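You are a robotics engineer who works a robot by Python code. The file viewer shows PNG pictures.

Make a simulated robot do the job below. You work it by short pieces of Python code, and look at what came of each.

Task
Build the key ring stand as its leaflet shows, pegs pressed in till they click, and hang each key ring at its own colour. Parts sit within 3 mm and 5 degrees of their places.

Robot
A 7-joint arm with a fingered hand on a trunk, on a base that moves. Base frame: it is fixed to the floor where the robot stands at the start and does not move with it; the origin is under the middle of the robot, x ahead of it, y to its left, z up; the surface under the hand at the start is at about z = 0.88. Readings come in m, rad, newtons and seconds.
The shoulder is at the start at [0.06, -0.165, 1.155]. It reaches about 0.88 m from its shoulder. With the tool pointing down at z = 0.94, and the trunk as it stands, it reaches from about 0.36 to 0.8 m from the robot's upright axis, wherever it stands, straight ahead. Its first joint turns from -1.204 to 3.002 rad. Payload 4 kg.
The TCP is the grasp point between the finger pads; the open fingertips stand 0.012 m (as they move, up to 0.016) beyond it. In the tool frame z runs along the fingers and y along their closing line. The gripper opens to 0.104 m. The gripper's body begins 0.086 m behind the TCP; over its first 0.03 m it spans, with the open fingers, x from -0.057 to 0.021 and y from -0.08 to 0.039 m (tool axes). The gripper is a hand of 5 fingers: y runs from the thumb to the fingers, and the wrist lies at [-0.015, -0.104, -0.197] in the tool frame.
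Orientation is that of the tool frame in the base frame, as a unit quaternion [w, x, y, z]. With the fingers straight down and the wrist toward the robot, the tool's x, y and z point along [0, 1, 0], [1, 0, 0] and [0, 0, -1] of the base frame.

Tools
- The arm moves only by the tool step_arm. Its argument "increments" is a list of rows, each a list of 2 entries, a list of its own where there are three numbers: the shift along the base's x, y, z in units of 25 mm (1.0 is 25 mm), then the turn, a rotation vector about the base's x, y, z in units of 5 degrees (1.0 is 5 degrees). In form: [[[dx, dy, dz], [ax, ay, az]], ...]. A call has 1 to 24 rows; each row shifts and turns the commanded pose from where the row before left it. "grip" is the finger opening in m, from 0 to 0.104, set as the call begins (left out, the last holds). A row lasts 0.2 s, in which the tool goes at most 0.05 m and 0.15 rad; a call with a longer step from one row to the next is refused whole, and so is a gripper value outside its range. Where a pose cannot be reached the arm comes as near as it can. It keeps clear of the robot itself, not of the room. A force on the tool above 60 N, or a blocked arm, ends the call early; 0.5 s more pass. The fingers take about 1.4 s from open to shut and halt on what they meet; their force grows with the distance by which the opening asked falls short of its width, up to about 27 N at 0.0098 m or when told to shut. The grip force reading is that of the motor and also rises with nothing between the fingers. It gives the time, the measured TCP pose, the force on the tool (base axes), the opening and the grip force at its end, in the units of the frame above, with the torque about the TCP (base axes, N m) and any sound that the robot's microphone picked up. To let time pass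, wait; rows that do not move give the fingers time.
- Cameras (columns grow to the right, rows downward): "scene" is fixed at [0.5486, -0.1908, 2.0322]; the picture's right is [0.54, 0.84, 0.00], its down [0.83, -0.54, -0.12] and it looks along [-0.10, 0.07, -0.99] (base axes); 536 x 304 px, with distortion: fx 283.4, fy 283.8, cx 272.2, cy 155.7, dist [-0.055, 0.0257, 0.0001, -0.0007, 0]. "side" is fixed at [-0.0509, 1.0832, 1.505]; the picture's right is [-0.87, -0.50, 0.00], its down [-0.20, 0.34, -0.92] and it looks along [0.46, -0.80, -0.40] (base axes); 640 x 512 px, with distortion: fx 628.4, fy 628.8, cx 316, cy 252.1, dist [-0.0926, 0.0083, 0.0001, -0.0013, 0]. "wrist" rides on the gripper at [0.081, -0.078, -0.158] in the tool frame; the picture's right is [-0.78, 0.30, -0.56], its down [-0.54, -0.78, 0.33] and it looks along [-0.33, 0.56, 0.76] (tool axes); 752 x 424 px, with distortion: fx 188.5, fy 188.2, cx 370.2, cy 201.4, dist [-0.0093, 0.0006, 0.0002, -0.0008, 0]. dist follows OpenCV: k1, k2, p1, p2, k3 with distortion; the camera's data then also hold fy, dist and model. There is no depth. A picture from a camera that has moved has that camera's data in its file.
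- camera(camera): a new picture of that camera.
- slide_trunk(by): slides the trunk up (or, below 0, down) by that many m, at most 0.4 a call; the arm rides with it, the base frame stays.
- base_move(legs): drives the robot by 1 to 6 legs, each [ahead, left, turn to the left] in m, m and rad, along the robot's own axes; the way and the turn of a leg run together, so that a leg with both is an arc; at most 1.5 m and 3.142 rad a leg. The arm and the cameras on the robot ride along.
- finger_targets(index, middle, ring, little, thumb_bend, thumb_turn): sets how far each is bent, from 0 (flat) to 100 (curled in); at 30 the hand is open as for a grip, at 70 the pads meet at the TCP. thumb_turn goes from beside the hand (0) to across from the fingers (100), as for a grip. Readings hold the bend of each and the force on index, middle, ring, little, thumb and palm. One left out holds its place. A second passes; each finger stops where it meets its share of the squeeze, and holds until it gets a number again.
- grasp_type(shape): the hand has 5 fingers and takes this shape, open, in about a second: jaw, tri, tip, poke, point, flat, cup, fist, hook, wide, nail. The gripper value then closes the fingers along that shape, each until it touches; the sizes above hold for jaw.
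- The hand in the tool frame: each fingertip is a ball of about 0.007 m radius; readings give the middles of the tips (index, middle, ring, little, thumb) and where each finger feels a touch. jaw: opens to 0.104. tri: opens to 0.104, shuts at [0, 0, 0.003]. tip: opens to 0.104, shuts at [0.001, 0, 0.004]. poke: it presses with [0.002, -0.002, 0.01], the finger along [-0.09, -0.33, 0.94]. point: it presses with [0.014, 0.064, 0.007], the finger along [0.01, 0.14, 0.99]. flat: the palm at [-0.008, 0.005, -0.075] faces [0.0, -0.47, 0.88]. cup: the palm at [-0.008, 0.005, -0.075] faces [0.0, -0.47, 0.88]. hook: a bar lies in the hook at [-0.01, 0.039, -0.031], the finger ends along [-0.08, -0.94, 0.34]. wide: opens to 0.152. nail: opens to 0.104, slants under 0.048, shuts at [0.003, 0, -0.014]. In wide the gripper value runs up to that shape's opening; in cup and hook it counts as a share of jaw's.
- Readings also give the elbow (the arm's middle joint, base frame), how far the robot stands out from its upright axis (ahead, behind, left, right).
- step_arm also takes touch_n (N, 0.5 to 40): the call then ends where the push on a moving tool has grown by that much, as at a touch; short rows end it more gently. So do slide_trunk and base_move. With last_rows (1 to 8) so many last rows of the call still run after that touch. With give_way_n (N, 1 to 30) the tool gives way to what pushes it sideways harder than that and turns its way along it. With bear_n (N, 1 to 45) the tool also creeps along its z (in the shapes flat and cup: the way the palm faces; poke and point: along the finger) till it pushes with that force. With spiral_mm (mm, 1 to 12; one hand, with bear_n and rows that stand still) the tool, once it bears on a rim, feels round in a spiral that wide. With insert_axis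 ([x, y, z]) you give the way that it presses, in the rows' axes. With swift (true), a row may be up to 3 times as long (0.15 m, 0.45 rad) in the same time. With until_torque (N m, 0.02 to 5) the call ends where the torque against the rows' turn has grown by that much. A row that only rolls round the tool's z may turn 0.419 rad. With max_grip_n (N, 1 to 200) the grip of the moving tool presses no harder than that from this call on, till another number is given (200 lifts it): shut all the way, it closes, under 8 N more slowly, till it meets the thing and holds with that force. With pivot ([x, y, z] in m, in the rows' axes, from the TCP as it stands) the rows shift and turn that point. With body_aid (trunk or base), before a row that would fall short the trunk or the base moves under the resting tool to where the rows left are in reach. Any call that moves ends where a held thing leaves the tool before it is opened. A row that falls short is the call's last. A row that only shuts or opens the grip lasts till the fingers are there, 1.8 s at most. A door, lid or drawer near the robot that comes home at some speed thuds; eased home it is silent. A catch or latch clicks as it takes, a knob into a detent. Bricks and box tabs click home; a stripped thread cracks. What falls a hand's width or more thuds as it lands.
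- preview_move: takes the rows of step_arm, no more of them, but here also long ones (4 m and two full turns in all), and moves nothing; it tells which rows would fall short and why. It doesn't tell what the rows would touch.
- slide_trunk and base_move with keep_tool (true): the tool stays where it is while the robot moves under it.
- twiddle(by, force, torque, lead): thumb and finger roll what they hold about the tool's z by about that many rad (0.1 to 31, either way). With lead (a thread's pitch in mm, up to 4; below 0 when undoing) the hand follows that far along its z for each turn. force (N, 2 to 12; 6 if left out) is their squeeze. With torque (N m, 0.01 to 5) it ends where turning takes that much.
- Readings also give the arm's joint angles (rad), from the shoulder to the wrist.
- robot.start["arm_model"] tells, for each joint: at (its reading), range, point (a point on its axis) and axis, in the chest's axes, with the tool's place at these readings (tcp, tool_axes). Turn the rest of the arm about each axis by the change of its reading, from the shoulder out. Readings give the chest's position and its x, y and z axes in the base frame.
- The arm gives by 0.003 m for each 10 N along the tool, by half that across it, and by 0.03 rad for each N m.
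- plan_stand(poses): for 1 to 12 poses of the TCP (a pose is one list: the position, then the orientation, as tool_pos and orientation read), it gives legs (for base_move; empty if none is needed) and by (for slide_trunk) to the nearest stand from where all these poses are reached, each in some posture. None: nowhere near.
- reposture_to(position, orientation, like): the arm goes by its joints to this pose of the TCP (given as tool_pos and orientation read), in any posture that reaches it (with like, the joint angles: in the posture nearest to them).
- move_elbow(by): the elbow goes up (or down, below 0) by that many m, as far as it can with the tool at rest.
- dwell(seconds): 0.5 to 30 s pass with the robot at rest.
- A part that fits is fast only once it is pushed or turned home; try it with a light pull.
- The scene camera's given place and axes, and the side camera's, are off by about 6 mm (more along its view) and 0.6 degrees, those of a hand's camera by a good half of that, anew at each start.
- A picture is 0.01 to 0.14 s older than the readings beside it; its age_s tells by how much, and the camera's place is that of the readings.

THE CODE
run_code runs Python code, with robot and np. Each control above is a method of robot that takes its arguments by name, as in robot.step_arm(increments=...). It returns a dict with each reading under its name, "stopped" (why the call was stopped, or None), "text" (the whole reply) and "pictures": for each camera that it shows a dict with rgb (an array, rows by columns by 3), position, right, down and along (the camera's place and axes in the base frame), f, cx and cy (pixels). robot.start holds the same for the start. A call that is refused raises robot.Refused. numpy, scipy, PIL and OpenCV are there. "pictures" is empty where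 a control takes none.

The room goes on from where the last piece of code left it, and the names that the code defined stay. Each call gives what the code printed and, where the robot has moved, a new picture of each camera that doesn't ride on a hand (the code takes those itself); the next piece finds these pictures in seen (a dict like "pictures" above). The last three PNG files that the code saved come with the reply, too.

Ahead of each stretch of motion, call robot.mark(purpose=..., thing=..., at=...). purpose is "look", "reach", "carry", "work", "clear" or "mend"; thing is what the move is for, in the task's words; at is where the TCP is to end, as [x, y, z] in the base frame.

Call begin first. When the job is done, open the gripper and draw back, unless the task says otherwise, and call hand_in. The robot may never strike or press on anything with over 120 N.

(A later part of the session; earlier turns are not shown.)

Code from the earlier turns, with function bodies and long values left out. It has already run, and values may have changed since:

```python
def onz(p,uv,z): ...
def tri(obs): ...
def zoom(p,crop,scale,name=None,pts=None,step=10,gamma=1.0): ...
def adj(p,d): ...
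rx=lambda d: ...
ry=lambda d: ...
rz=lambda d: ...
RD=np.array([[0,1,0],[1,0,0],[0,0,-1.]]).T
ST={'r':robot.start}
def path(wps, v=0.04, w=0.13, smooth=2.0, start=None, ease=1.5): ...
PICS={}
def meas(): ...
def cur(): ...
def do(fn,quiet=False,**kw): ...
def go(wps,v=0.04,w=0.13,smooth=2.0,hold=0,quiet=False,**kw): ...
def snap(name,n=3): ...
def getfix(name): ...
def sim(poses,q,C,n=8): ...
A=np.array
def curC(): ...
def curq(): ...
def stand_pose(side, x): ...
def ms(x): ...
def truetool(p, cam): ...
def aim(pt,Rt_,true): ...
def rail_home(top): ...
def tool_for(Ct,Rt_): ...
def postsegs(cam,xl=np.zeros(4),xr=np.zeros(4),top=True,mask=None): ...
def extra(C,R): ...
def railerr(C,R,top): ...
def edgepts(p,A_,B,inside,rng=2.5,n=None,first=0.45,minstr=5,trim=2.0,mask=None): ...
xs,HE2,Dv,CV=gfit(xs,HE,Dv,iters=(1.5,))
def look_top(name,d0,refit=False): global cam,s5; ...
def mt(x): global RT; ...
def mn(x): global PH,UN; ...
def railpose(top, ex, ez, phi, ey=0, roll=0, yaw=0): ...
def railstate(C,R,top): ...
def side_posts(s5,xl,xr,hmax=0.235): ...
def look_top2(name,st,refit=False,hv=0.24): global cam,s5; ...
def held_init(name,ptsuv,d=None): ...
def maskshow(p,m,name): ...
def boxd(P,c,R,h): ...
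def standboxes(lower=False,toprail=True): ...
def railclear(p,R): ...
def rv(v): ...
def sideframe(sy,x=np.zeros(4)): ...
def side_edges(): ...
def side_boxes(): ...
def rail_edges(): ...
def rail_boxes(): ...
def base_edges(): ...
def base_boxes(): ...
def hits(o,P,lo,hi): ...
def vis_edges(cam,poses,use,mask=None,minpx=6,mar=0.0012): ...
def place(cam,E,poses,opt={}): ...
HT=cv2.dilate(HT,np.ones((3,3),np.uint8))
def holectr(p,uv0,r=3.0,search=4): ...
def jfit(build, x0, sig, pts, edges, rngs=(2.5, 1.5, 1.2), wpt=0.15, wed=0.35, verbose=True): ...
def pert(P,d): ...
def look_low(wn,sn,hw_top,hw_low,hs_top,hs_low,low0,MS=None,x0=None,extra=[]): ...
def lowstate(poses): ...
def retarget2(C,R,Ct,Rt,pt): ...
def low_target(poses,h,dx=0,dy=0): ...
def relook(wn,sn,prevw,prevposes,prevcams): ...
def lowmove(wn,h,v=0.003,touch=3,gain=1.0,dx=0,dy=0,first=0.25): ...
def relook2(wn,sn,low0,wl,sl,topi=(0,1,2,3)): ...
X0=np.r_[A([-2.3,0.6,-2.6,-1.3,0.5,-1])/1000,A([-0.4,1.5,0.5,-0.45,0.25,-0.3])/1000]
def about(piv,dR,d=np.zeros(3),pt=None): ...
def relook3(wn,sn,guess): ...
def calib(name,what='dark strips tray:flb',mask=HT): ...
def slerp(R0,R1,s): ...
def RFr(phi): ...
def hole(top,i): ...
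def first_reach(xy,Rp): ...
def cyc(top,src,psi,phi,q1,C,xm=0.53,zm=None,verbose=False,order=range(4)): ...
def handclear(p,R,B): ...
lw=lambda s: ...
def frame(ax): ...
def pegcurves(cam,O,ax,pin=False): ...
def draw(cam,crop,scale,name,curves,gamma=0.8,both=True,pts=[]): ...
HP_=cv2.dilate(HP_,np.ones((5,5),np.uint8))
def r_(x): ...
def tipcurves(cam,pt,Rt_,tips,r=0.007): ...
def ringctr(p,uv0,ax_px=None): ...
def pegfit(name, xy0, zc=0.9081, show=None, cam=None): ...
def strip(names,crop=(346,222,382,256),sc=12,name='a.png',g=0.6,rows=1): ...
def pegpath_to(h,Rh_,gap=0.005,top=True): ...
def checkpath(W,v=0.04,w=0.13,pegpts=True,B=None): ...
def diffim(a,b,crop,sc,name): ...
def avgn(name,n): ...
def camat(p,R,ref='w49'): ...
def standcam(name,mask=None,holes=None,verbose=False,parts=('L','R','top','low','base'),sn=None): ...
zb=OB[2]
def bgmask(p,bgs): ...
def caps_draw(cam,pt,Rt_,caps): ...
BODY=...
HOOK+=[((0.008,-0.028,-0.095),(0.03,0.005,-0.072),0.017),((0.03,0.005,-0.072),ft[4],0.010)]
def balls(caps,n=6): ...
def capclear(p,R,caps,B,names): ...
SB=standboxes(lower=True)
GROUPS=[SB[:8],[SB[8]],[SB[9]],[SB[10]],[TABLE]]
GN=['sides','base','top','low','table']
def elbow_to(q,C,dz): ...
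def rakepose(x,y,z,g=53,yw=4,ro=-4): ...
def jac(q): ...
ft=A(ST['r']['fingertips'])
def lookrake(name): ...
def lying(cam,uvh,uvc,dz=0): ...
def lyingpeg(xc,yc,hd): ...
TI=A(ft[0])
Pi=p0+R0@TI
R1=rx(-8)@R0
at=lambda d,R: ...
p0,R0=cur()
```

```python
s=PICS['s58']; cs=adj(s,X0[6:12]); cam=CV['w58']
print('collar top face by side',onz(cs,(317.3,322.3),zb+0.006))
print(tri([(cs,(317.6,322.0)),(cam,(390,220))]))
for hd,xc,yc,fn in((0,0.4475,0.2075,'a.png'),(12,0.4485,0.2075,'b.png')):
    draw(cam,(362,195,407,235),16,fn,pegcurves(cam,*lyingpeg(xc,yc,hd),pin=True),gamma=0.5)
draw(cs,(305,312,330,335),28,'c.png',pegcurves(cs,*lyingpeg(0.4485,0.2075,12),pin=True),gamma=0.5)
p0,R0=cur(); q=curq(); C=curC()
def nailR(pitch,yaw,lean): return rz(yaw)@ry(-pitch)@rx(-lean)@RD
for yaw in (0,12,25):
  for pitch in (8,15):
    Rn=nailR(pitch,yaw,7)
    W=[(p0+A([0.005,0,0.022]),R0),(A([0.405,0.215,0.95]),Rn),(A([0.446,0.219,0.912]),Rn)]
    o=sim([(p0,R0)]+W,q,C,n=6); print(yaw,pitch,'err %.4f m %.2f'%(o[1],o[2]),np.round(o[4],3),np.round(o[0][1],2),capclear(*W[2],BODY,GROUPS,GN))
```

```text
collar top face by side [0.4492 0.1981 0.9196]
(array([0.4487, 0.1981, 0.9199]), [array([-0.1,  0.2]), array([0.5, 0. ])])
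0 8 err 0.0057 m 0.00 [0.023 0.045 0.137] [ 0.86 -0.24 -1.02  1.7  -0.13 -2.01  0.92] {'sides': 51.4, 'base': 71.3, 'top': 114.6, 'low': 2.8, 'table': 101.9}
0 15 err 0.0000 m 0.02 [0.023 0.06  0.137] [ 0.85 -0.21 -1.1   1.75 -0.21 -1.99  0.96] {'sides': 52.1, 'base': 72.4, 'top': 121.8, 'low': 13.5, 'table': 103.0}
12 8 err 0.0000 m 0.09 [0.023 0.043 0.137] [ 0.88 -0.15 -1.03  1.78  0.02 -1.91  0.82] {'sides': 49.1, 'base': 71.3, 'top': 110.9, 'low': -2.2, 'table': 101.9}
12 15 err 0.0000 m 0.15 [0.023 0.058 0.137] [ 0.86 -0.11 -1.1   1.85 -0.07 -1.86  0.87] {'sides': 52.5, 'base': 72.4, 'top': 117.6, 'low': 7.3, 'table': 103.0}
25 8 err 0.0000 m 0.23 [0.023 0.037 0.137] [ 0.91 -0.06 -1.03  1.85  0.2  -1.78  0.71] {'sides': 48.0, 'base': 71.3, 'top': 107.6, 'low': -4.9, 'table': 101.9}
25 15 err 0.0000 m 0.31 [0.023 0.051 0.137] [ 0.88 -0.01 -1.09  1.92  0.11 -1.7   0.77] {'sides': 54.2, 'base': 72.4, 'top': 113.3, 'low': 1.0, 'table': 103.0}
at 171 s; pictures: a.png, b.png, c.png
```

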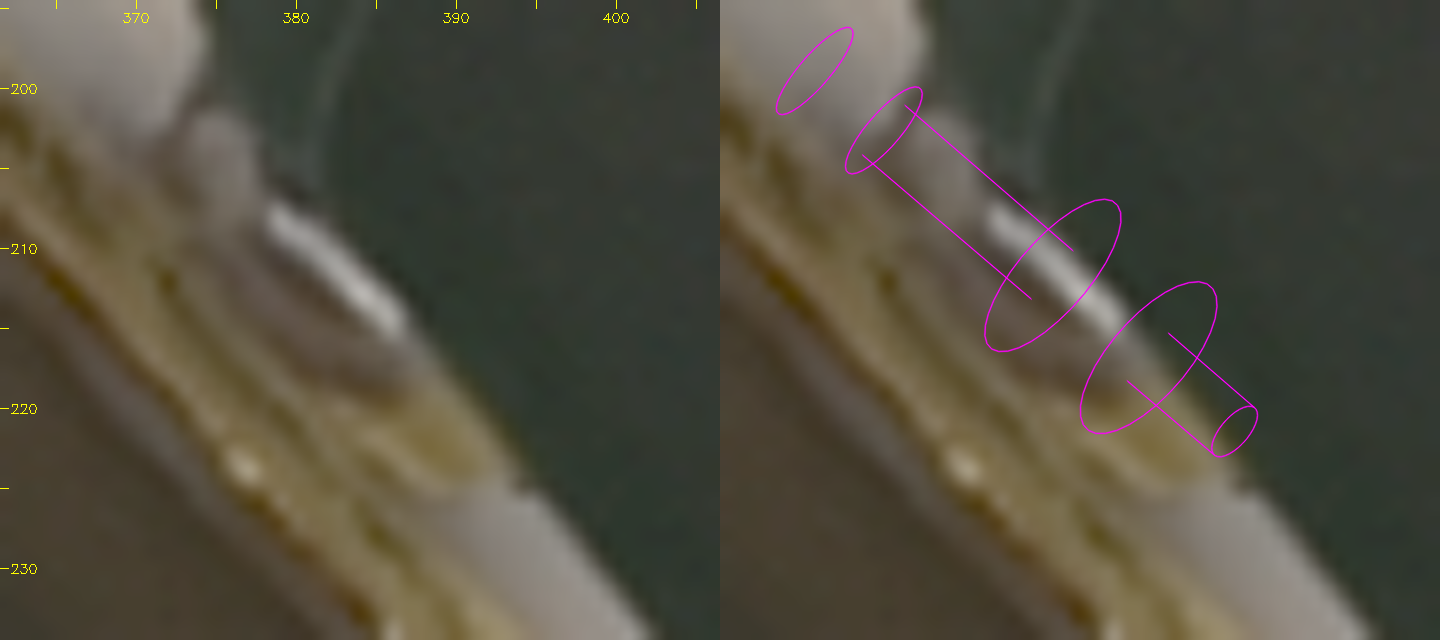

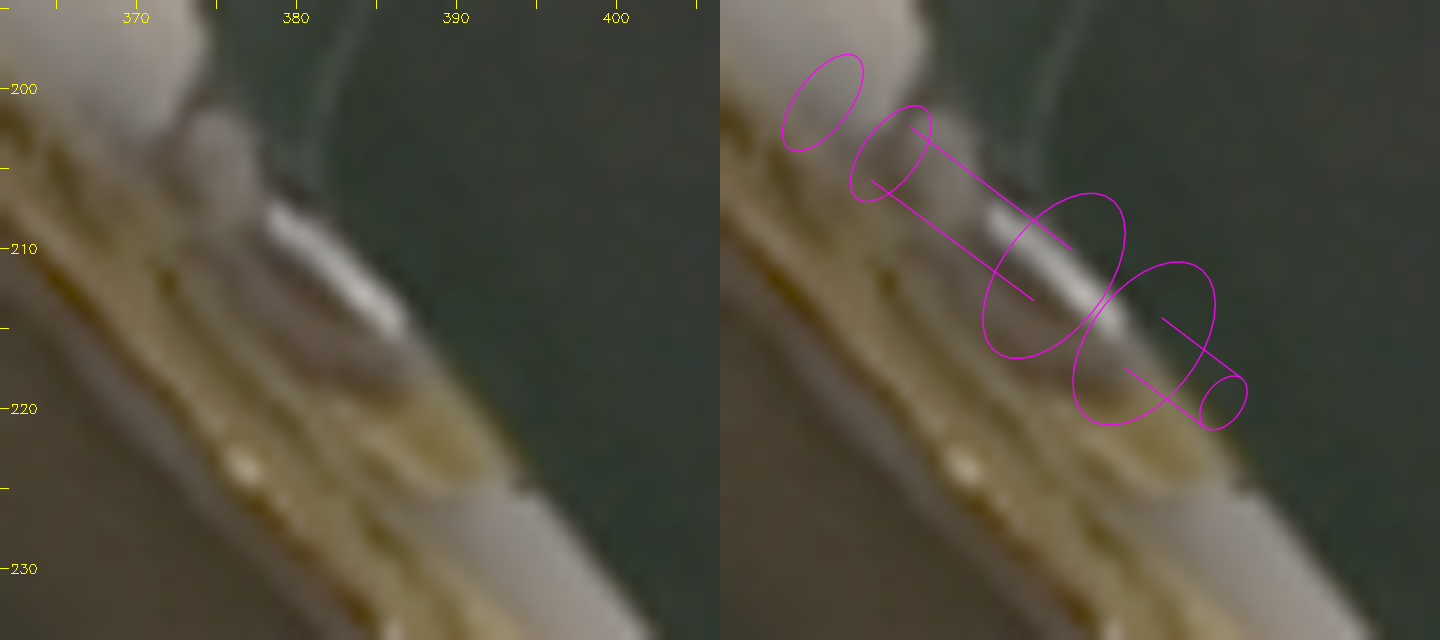

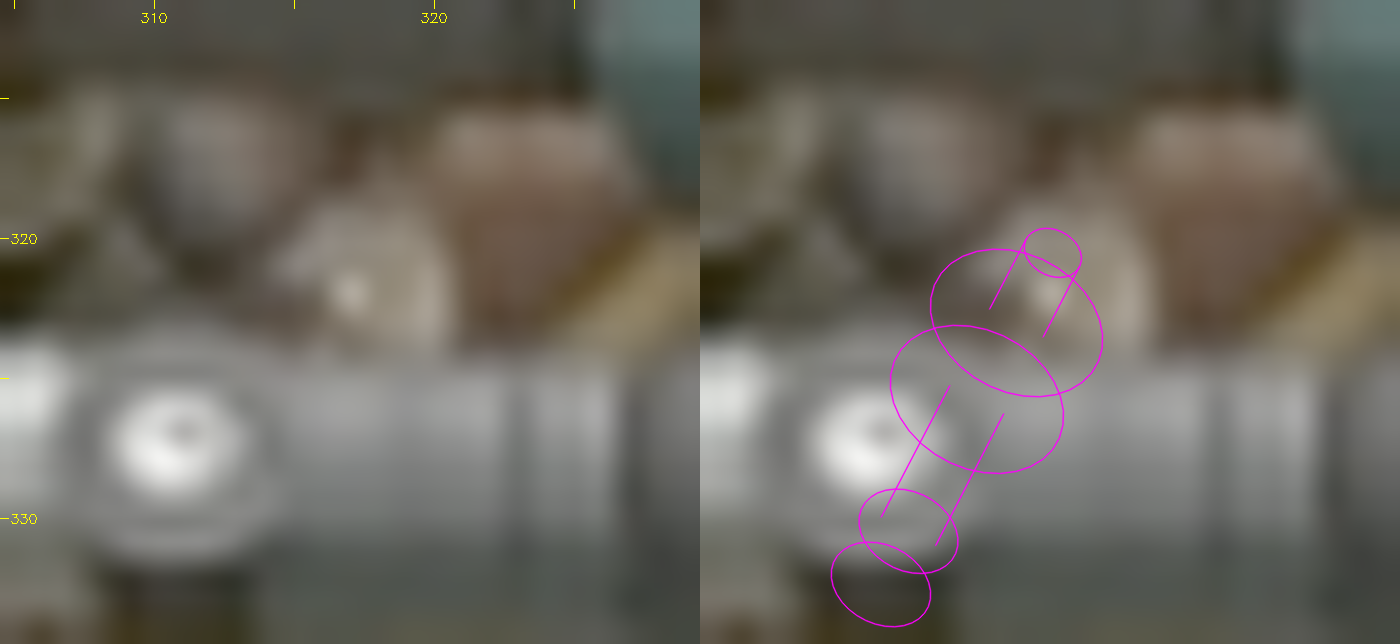

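```python
for dz in (0,0.06,0.12):
  q2=elbow_to(q,C,dz)
  for yaw in (5,12):
    for pitch,lean in ((12,0),(18,7),(18,0),(24,4)):
      Rn=nailR(pitch,yaw,lean)
      W=[(p0+A([0.005,0,0.022]),R0),(A([0.41,0.208,0.95]),Rn),(A([0.446,0.212,0.912]),Rn)]
      o=sim([(p0,R0)]+W,q2,C,n=6); print(dz,yaw,pitch,lean,'m %.2f'%(o[2]),np.round(o[4],3),np.round(o[0][1],2),capclear(*W[2],BODY,GROUPS,GN)['low'],capclear(*W[1],BODY,GROUPS,GN)['low'])
```

```text
0 5 12 0 m 0.13 [0.023 0.051 0.137] [ 0.83 -0.12 -1.02  1.85 -0.05 -1.87  0.95] 6.5 37.1
0 5 18 7 m 0.10 [0.023 0.066 0.137] [ 0.85 -0.13 -1.12  1.82 -0.19 -1.91  0.94] 15.7 47.2
0 5 18 0 m 0.18 [0.023 0.063 0.137] [ 0.81 -0.08 -1.08  1.89 -0.14 -1.83  0.99] 14.9 46.5
0 5 24 4 m 0.17 [0.023 0.076 0.137] [ 0.82 -0.08 -1.17  1.89 -0.26 -1.83  1.  ] 25.1 56.2
0 12 12 0 m 0.21 [0.023 0.047 0.137] [ 0.84 -0.06 -1.01  1.88  0.05 -1.8   0.89] 2.9 32.1
0 12 18 7 m 0.18 [0.023 0.063 0.137] [ 0.85 -0.08 -1.12  1.88 -0.1  -1.83  0.89] 11.8 45.9
0 12 18 0 m 0.27 [0.023 0.059 0.137] [ 0.82 -0.02 -1.08  1.93 -0.04 -1.74  0.93] 10.2 41.6
0 12 24 4 m 0.27 [0.023 0.073 0.137] [ 0.83 -0.02 -1.16  1.94 -0.17 -1.74  0.96] 20.4 53.8
0.06 5 12 0 m 0.15 [0.028 0.051 0.148] [ 1.04 -0.01 -1.21  1.85  0.21 -1.85  1.21] 6.5 37.1
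0.06 5 18 7 m 0.09 [0.028 0.066 0.148] [ 1.07 -0.05 -1.3   1.82  0.08 -1.92  1.2 ] 15.7 47.2
0.06 5 18 0 m 0.17 [0.027 0.063 0.148] [ 1.04  0.01 -1.27  1.89  0.11 -1.83  1.25] 14.9 46.5
0.06 5 24 4 m 0.14 [0.028 0.076 0.14 ] [ 1.05 -0.01 -1.35  1.89 -0.01 -1.87  1.27] 25.1 56.2
0.06 12 12 0 m 0.25 [0.028 0.047 0.148] [ 1.06  0.05 -1.21  1.88  0.28 -1.75  1.15] 2.9 32.1
0.06 12 18 7 m 0.18 [0.028 0.063 0.148] [ 1.08  0.01 -1.31  1.88  0.14 -1.82  1.16] 11.8 45.9
0.06 12 18 0 m 0.27 [0.028 0.059 0.148] [ 1.06  0.07 -1.27  1.93  0.17 -1.72  1.2 ] 10.2 41.6
0.06 12 24 4 m 0.25 [0.028 0.073 0.138] [ 1.07  0.06 -1.36  1.94  0.05 -1.76  1.23] 20.4 53.8
0.12 5 12 0 m 0.23 [0.049 0.051 0.147] [ 1.25  0.05 -1.39  1.85  0.43 -1.78  1.44] 6.5 37.1
0.12 5 18 7 m 0.13 [0.049 0.066 0.147] [ 1.28 -0.01 -1.47  1.82  0.32 -1.88  1.44] 15.7 47.2
0.12 5 18 0 m 0.22 [0.049 0.063 0.147] [ 1.26  0.06 -1.45  1.89  0.32 -1.78  1.49] 14.9 46.5
0.12 5 24 4 m 0.16 [0.049 0.076 0.138] [ 1.27  0.02 -1.53  1.89  0.21 -1.85  1.5 ] 25.1 56.2
0.12 12 12 0 m 0.25 [0.049 0.047 0.147] [ 1.28  0.11 -1.41  1.88  0.47 -1.67  1.38] 2.9 32.1
0.12 12 18 7 m 0.24 [0.049 0.063 0.147] [ 1.3   0.05 -1.49  1.88  0.35 -1.77  1.39] 11.8 45.9
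0.12 12 18 0 m 0.25 [0.049 0.059 0.147] [ 1.28  0.12 -1.47  1.93  0.36 -1.66  1.44] 10.2 41.6
0.12 12 24 4 m 0.25 [0.049 0.073 0.137] [ 1.29  0.09 -1.54  1.94  0.23 -1.73  1.46] 20.4 53.8
at 171 s; pictures: none, as the robot has not moved
```

```python
Rn=nailR(15,9,3)
R1=slerp(R0,Rn,0.15)
W=[(Pi*0+p0+R0@TI+A([0.005,0,0.006])-R0@TI,R0,0.35),(p0+R0@TI+A([0.003,0,0.024])-R1@TI,R1,0.7),(A([0.396,0.208,0.95]),Rn)]
P=path(W,v=0.015,w=0.1,smooth=1.2); o=sim([(p0,R0)]+P,q,C,n=2); print(len(P),o[1:])
PB=(A([0.447,0.2065,0.9196]),rz(8),A([0.006,0.019,0.006]))
cl=[capclear(p,R,BODY+HOOK,[SB[:8],[SB[10]],[PB],[SB[8]]],['s','low','peg','base']) for p,R in P]
for c_ in cl: print(c_)
if o[2]>0.08 and min(c_['low'] for c_ in cl)>8 and min(c_['peg'] for c_ in cl[3:])>3:
    go(W,v=0.015,w=0.1,smooth=1.2)
    r=do('grasp_type',shape='nail'); print(r['fingertips'],r['bend'])
    snap('w59'); PICS['s59']=getfix('s')
    zoom(PICS['w59'],(200,100,500,340),5,'a.png',gamma=0.7,step=20); zoom(PICS['s59'],(270,230,420,370),8,'b.png',gamma=0.7,step=20)
```

```text
9 (np.float64(6.567444192523644e-05), np.float64(0.13204172660332247), np.float64(1.6308705877796106), array([0.0232, 0.0763, 0.1366]))
{'s': 31.2, 'low': 36.5, 'peg': -0.9, 'base': 2.6}
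{'s': 31.0, 'low': 31.8, 'peg': 2.9, 'base': 6.5}
{'s': 31.1, 'low': 24.7, 'peg': 6.4, 'base': 13.7}
{'s': 31.3, 'low': 16.7, 'peg': 12.7, 'base': 22.6}
{'s': 32.2, 'low': 12.6, 'peg': 18.5, 'base': 29.9}
{'s': 34.2, 'low': 9.5, 'peg': 23.6, 'base': 35.5}
{'s': 37.2, 'low': 8.1, 'peg': 29.0, 'base': 41.0}
{'s': 40.8, 'low': 9.8, 'peg': 34.2, 'base': 46.0}
{'s': 42.5, 'low': 11.2, 'peg': 36.7, 'base': 48.1}
t 173.1 | stopped None | tool_pos [0.3983, 0.208, 0.9498] | ft_force [0.5, -0.2, -0.3] | moment [0.01, -0.01, 0.01] | width 0.0397 | grip_force 0.0 | finger forces [0.1, 0.0, 0.1, 0.1, 0.0, 0.0] | joint angles [0.976, -0.033, -1.201, 1.902, 0.087, -1.883, 1.098] | elbow [0.2623, -0.1075, 0.9694]
   err mm [ 1.2 -0.   1.7] deg [-0.22  0.13  0.2 ]
t 174.0 | stopped None | tool_pos [0.3983, 0.2081, 0.9495] | ft_force [-0.8, 0.6, 0.2] | moment [-0.04, -0.01, 0.01] | width 0.0975 | grip_force 0.0 | finger forces [0.2, 0.0, 0.0, 0.1, 0.0, 0.0] | joint angles [0.976, -0.033, -1.201, 1.902, 0.086, -1.883, 1.096] | elbow [0.2623, -0.1075, 0.9694]
[[0.0017, 0.0565, 0.003], [-0.0095, -0.0018, -0.0426], [-0.025, -0.0067, -0.0526], [-0.0382, -0.0071, -0.0584], [0.0056, -0.0539, 0.0027]] [32.0, 90.0, 93.0, 94.0, 32.0, 94.0]
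at 174 s; pictures: scene, side, a.png, b.png
```

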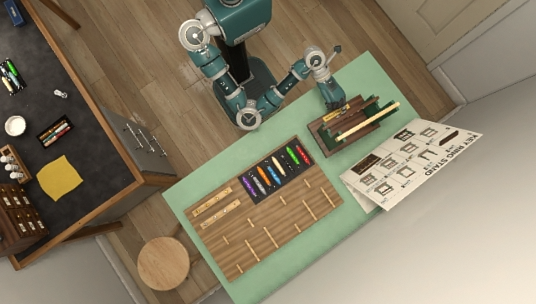

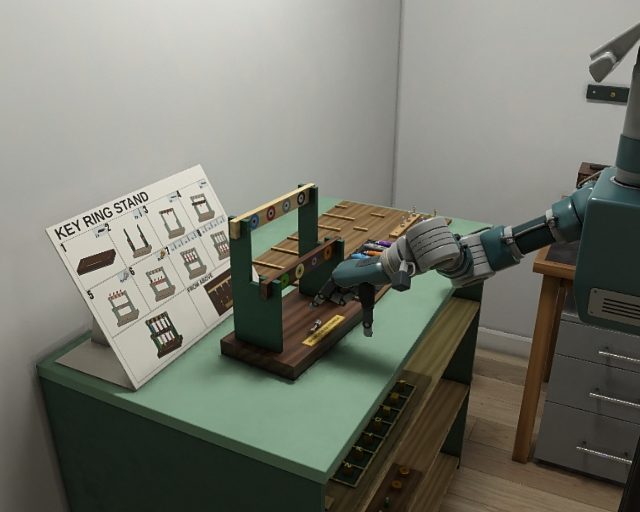

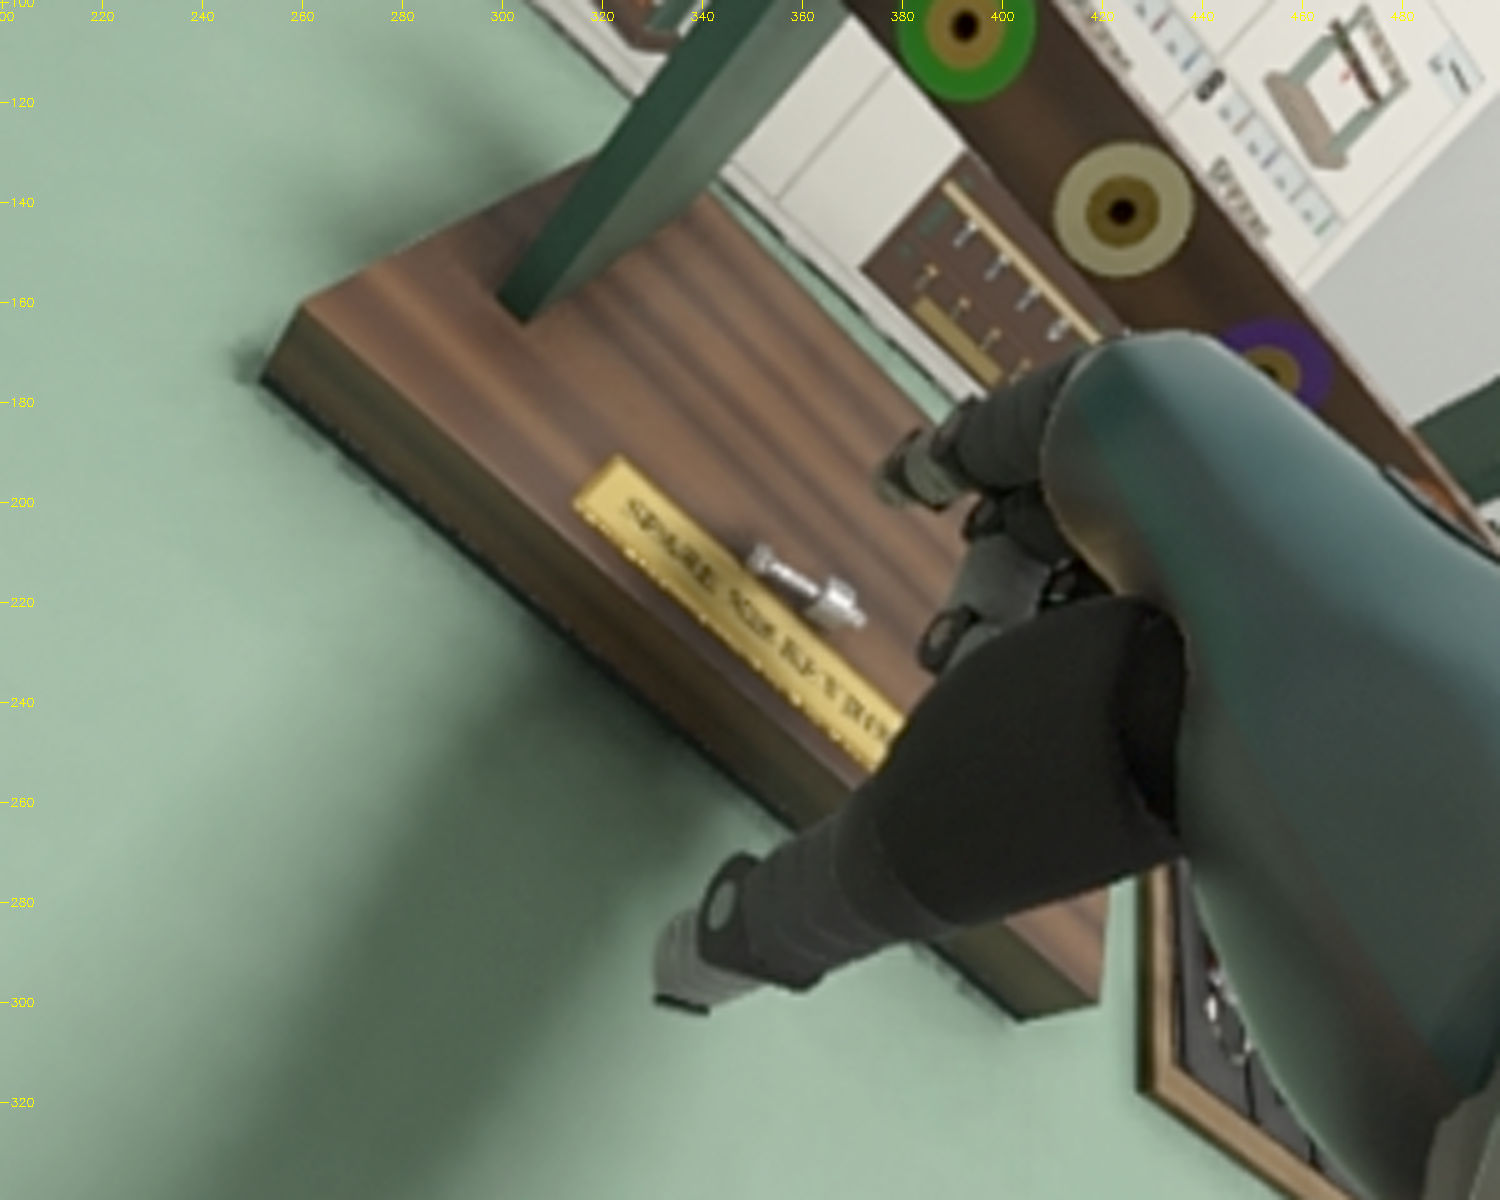

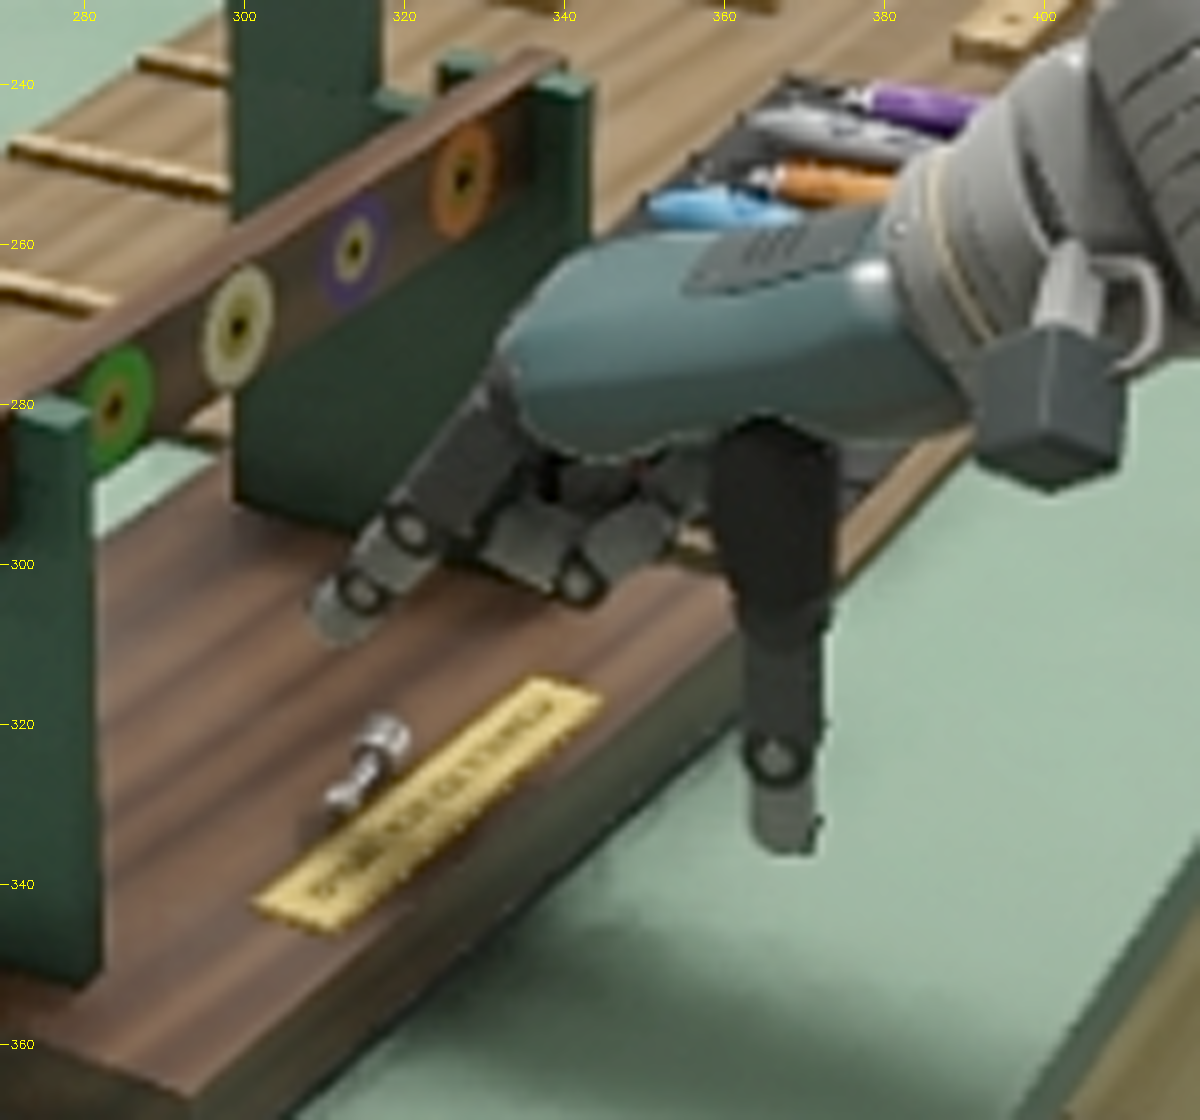

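```python
CV['w59']=cam=standcam('w59',HP_,{('low',0):6,('low',1):5},True)
Ph,Pc=lying(cam,(351.4,211.6),(366.7,220.3)); ax=(Ph-Pc)/np.linalg.norm(Ph-Pc); hd=np.degrees(np.arctan2(-ax[0],ax[1])); print(Ph,Pc,np.linalg.norm(Ph-Pc),hd)
tt=truetool(PICS['w59'],cam); OFF=tt[0]-cur()[0]; print(OFF*1000)
draw(cam,(340,200,380,232),18,'a.png',pegcurves(cam,Pc-ax*0.0043,ax,pin=True),gamma=0.7)
NK=Pc+ax*0.012
Rn=nailR(14,hd,3)
pn=NK+A([-0.003,0,0.020])-Rn@A([0.003,0,-0.008])-OFF
print(pn,capclear(pn+OFF,Rn,BODY,GROUPS,GN))
o=sim([cur(),(pn,Rn)],curq(),curC(),n=4); print(o[1:])
```

```text
pt res [[-0.19, -0.14], [-0.11, 0.04]]
{('w', 'L'): (196, 0.15), ('w', 'R'): (71, 0.13), ('w', 'top'): (97, 0.18), ('w', 'low'): (102, 0.13), ('w', 'base'): (88, 0.11)}
[-0.43  0.97  0.22 -0.89 -2.03 -2.09] [0.14 0.24 0.21 0.46 0.88 0.94]
[0.4459 0.2233 0.917 ] [0.4497 0.1996 0.9198] 0.02419825809590889 9.309471139787956
[0.8908 0.591  1.887 ]
[0.4463 0.2077 0.929 ] {'sides': 49.6, 'base': 92.3, 'top': 102.4, 'low': 1.6, 'table': 123.0}
(np.float64(9.174640621206645e-07), np.float64(0.17279552174339718), np.float64(1.710848163744027), array([0.0242, 0.0538, 0.1589]))
at 174 s; pictures: a.png
```

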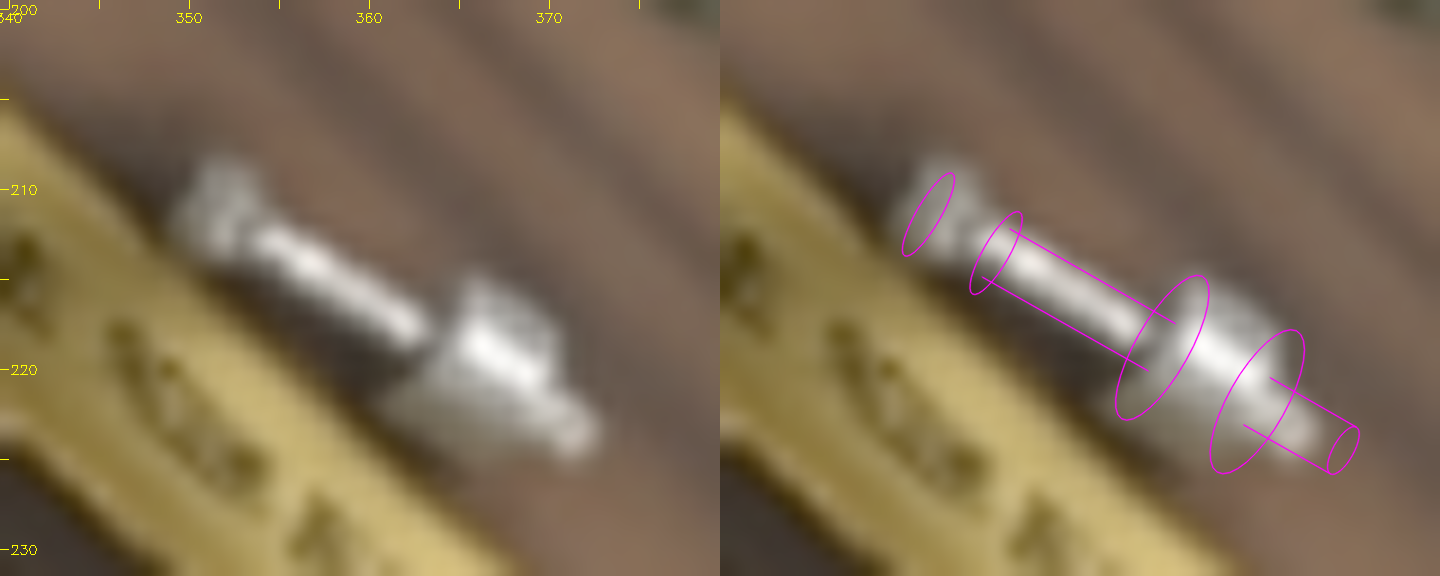

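```python
Ph,Pc=lying(cam,(351.4,211.4),(365.7,219.9)); ax=(Ph-Pc)/np.linalg.norm(Ph-Pc); hd=np.degrees(np.arctan2(-ax[0],ax[1])); NK=Pc+ax*0.0122; print(Pc,NK,hd)
Rn=nailR(15,hd,3)
pn=NK+A([-0.016,0,0.021])-Rn@A([0.003,0,-0.008])-OFF
print(pn,capclear(pn+OFF,Rn,BODY,GROUPS,GN))
robot.mark(purpose='mend',thing='fallen silver peg',at=[0.449,0.211,0.908])
go([(pn,Rn)],v=0.006,grip=0.020,hold=1)
print(ST['r']['fingertips'],ST['r']['bend'])
snap('w60'); PICS['s60']=s=getfix('s'); CV['w60']=cam=standcam('w60',HT,{('low',0):6})
tt=truetool(PICS['w60'],cam); ft=A(ST['r']['fingertips']); print('true-cmd',(tt[0]-cur()[0])*1000)
draw(cam,(335,195,405,270),10,'a.png',pegcurves(cam,Pc-ax*0.0043,ax,pin=True)+tipcurves(cam,*tt,ft[[0,4]]),gamma=0.6)
cs=adj(s,X0[6:12]); draw(cs,(300,270,365,340),11,'b.png',tipcurves(cs,*tt,ft[[0,4]])+caps_draw(cs,*tt,BODY[:3]),gamma=0.6)
```

```text
[0.449  0.2011 0.9198] [0.4475 0.2132 0.9183] 7.365224338436493
[0.433  0.2094 0.9299] {'sides': 52.8, 'base': 93.3, 'top': 113.0, 'low': 18.0, 'table': 122.5}
t 176.5 | stopped None | tool_pos [0.4366, 0.2098, 0.9292] | ft_force [-0.9, -0.4, 0.0] | moment [0.0, 0.02, 0.01] | width 0.0202 | grip_force 0.1 | finger forces [0.1, 0.0, 0.1, 0.0, 0.1, 0.0] | joint angles [0.965, -0.026, -1.19, 1.777, 0.068, -1.765, 1.093] | elbow [0.2594, -0.108, 0.9644]
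   err mm [ 1.7  0.3 -0.2] deg [-0.08  0.28  0.17]
[[0.0025, 0.0174, -0.0141], [-0.009, -0.0045, -0.0473], [-0.0245, -0.0074, -0.0548], [-0.0361, -0.0076, -0.0621], [0.003, -0.017, -0.0159]] [72.0, 93.0, 95.0, 96.0, 50.0, 100.0]
true-cmd [0.8072 1.1648 0.497 ]
at 177 s; pictures: scene, side, a.png, b.png
```

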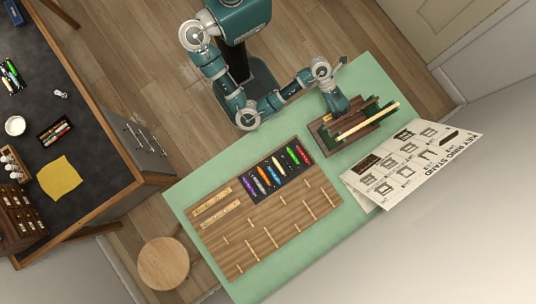

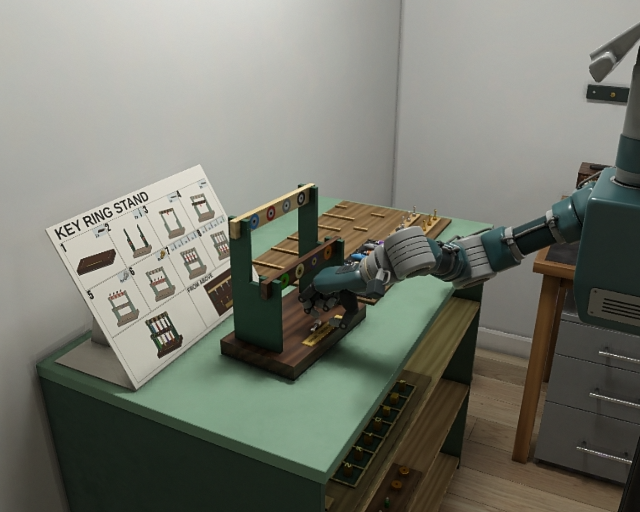

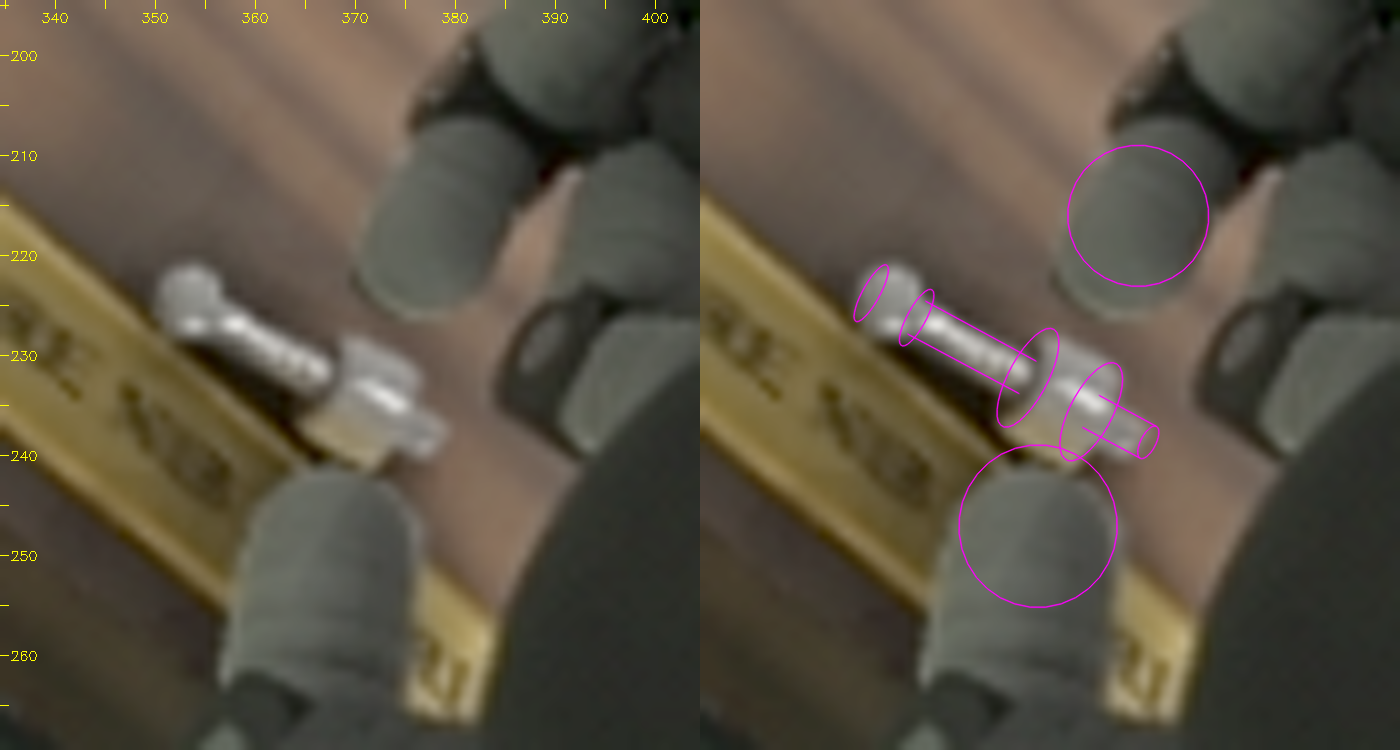

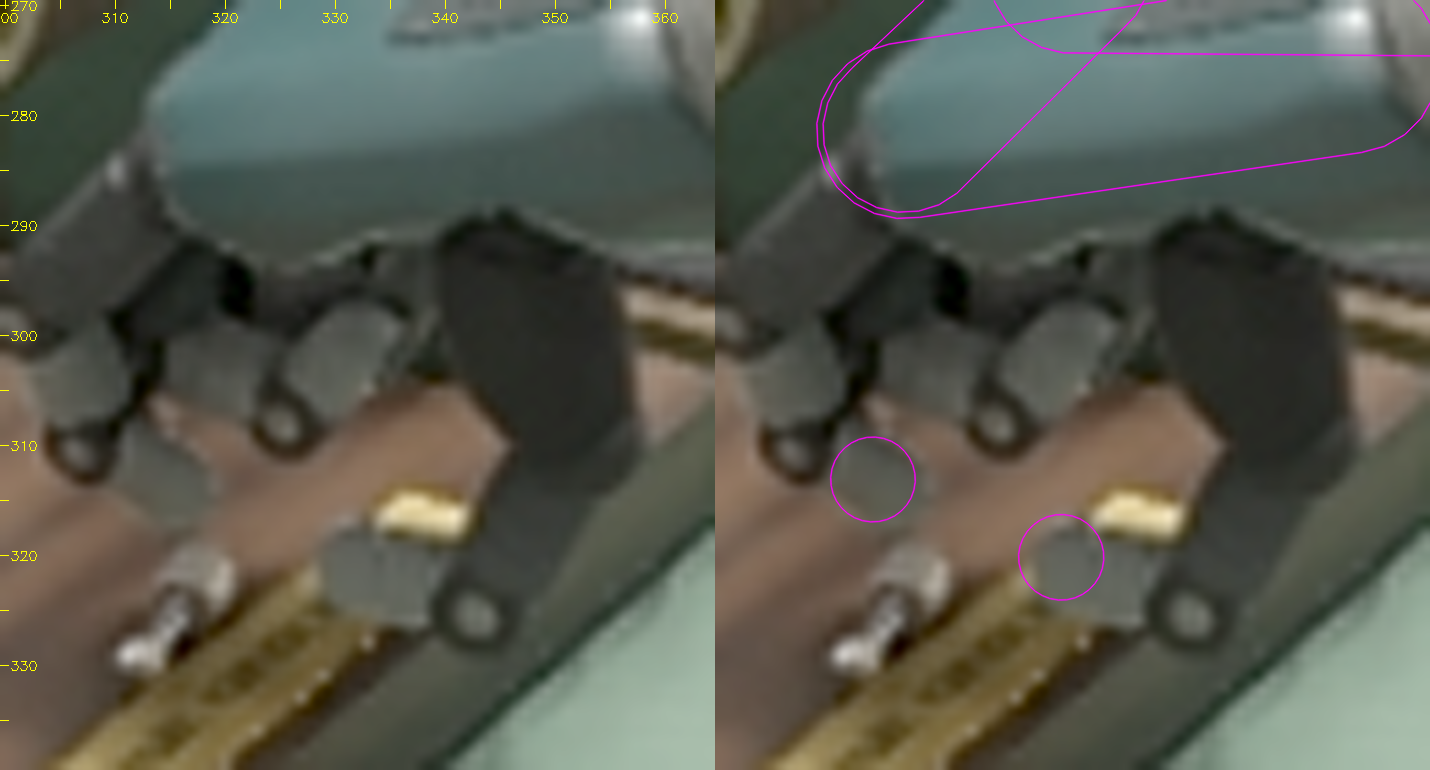

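```python
OFF=tt[0]-cur()[0]; q=curq(); C=curC(); p0,R0=cur()
NP=A([0.0028,0.0,-0.015])  # middle between the tips
for pitch in (2,5,8,11):
    Rn=nailR(pitch,hd,3); pe=A([NK[0],NK[1],zb+0.0085])-Rn@NP
    o=sim([(p0,R0),(pe-OFF,Rn)],q,C,n=6)
    print(pitch,np.round(pe,4),'m %.2f'%o[2],[capclear(pe+A([dx,0,dz]),Rn,BODY,GROUPS,GN)['low'] for dx,dz in((0,0),(0,0.005),(-0.002,0.01),(-0.006,0.016))],np.round(pe+ft[[0,4]]@Rn.T,4).tolist())
print(np.round(tt[0]+ft[[0,4]]@tt[1].T,4))
draw(cs,(295,250,375,300),11,'b.png',caps_draw(cs,*tt,BODY[:3]),gamma=0.6)
```

```text
2 [0.4484 0.2097 0.9073] m 0.24 [-0.2, -3.8, -6.6, -11.5] [[0.4648, 0.215, 0.9219], [0.4305, 0.2112, 0.9224]]
5 [0.4492 0.2098 0.9074] m 0.24 [2.6, -2.4, -7.0, -7.8] [[0.4648, 0.215, 0.9228], [0.4306, 0.2112, 0.9215]]
8 [0.45   0.2099 0.9074] m 0.25 [2.6, -2.1, -5.2, -3.7] [[0.4647, 0.215, 0.9237], [0.4306, 0.2112, 0.9206]]
11 [0.4507 0.21   0.9076] m 0.25 [3.9, -0.3, -2.0, 0.5] [[0.4646, 0.215, 0.9246], [0.4307, 0.2112, 0.9198]]
[[0.4465 0.2155 0.9483]
 [0.413  0.2117 0.9412]]
at 177 s; pictures: b.png
```

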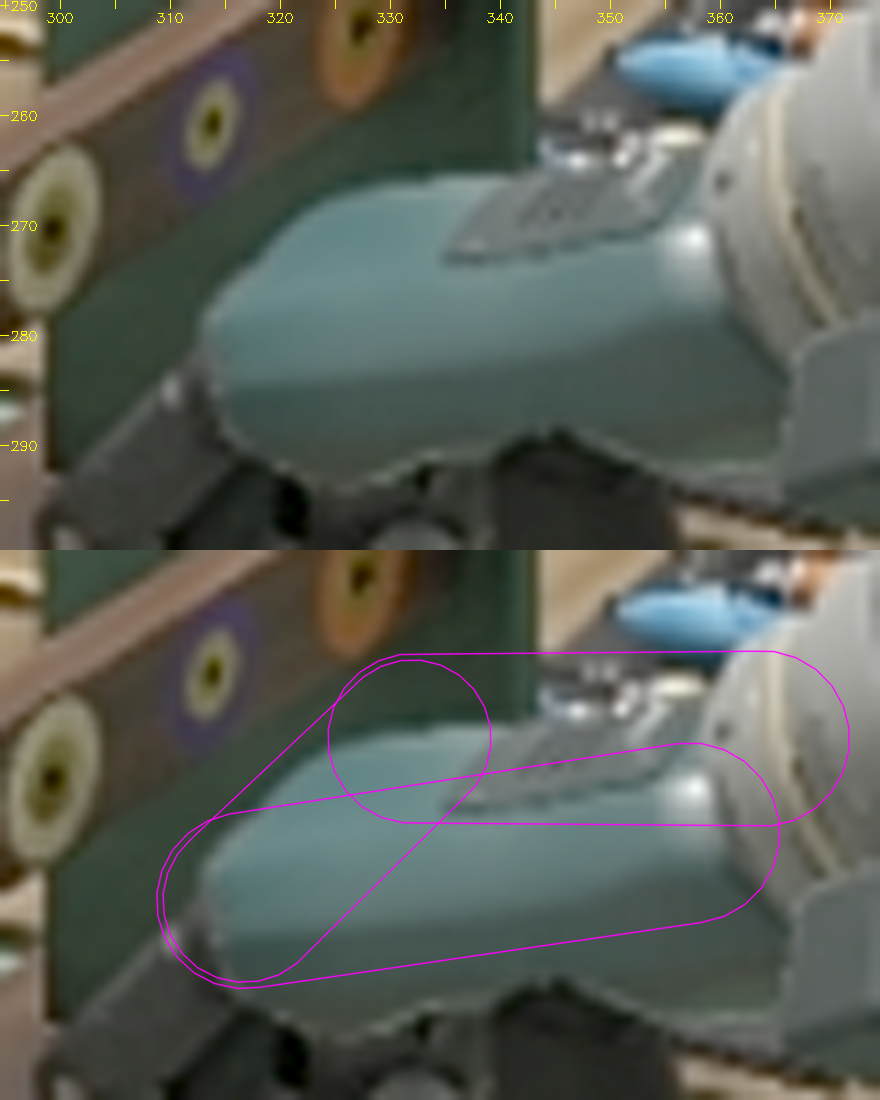

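```python
def nailpose(pitch,d): 
    Rn=nailR(pitch,hd,3); return A([NK[0],NK[1],zb+0.0085])+A(d)-Rn@NP-OFF,Rn
W=[nailpose(13,[-0.006,0,0.012]),nailpose(7,[-0.0005,0,0.004])]
go(W,v=0.006,w=0.05,touch_n=3)
if ST['r']['stopped'] is None:
    go([nailpose(5,[0,0,-0.004])],v=0.002,w=0.02,touch_n=2.5)
def looknail(n):
    snap('w%d'%n); PICS['s%d'%n]=s=getfix('s'); CV['w%d'%n]=cam=standcam('w%d'%n,HT,{('low',0):6})
    tt=truetool(PICS['w%d'%n],cam); ft=A(ST['r']['fingertips']); print('true-cmd',(tt[0]-cur()[0])*1000,np.round(tt[0]+ft[[0,4]]@tt[1].T,4).tolist(),ft[[0,4]].tolist())
    draw(cam,(345,200,405,265),12,'a.png',pegcurves(cam,Pc-ax*0.0043,ax,pin=True)+tipcurves(cam,*tt,ft[[0,4]]),gamma=0.6)
    cs=adj(s,X0[6:12]); draw(cs,(290,300,345,345),13,'b.png',tipcurves(cs,*tt,ft[[0,4]]),gamma=0.6)
    return cam,tt
cam,tt=looknail(61)
```

```text
t 178.3 | stopped None | tool_pos [0.4505, 0.2098, 0.9097] | ft_force [-0.2, 1.1, -0.7] | moment [-0.01, 0.01, 0.0] | width 0.02 | grip_force 0.1 | finger forces [0.0, 0.0, 0.0, 0.1, 0.1, 0.0] | joint angles [1.023, -0.023, -1.178, 1.656, 0.248, -1.723, 1.093] | elbow [0.269, -0.1095, 0.9838]
   err mm [1.9 0.9 0.7] deg [0.22 0.12 0.22]
t 179.8 | stopped stopped in row 5: the force on the tool changed by as much as was asked; the commanded pose now lies on the row's line, as far along as the tool got | tool_pos [0.4515, 0.2099, 0.907] | ft_force [-1.4, -0.8, 2.6] | moment [-0.02, 0.05, 0.0] | width 0.02 | grip_force 0.1 | finger forces [0.0, 0.0, 0.1, 0.1, 2.2, 0.0] | joint angles [1.021, -0.028, -1.171, 1.641, 0.26, -1.723, 1.084] | elbow [0.2726, -0.1039, 0.9834]
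    touch : [None, None, None, None, [0.0036, -0.0187, -0.0078]]
    stopped in row 5 : the force on the tool changed by as much as was asked; the commanded pose now lies on the row's line, as far along as the tool got
   err mm [3.4 0.3 6.9] deg [ 0.25 -0.8   0.21]
true-cmd [-1.323   0.9094  0.0372] [[0.4658, 0.215, 0.9254], [0.4315, 0.2097, 0.9228]] [[0.0025, 0.0174, -0.0141], [0.0016, -0.0174, -0.015]]
at 180 s; pictures: scene, side, a.png, b.png
```

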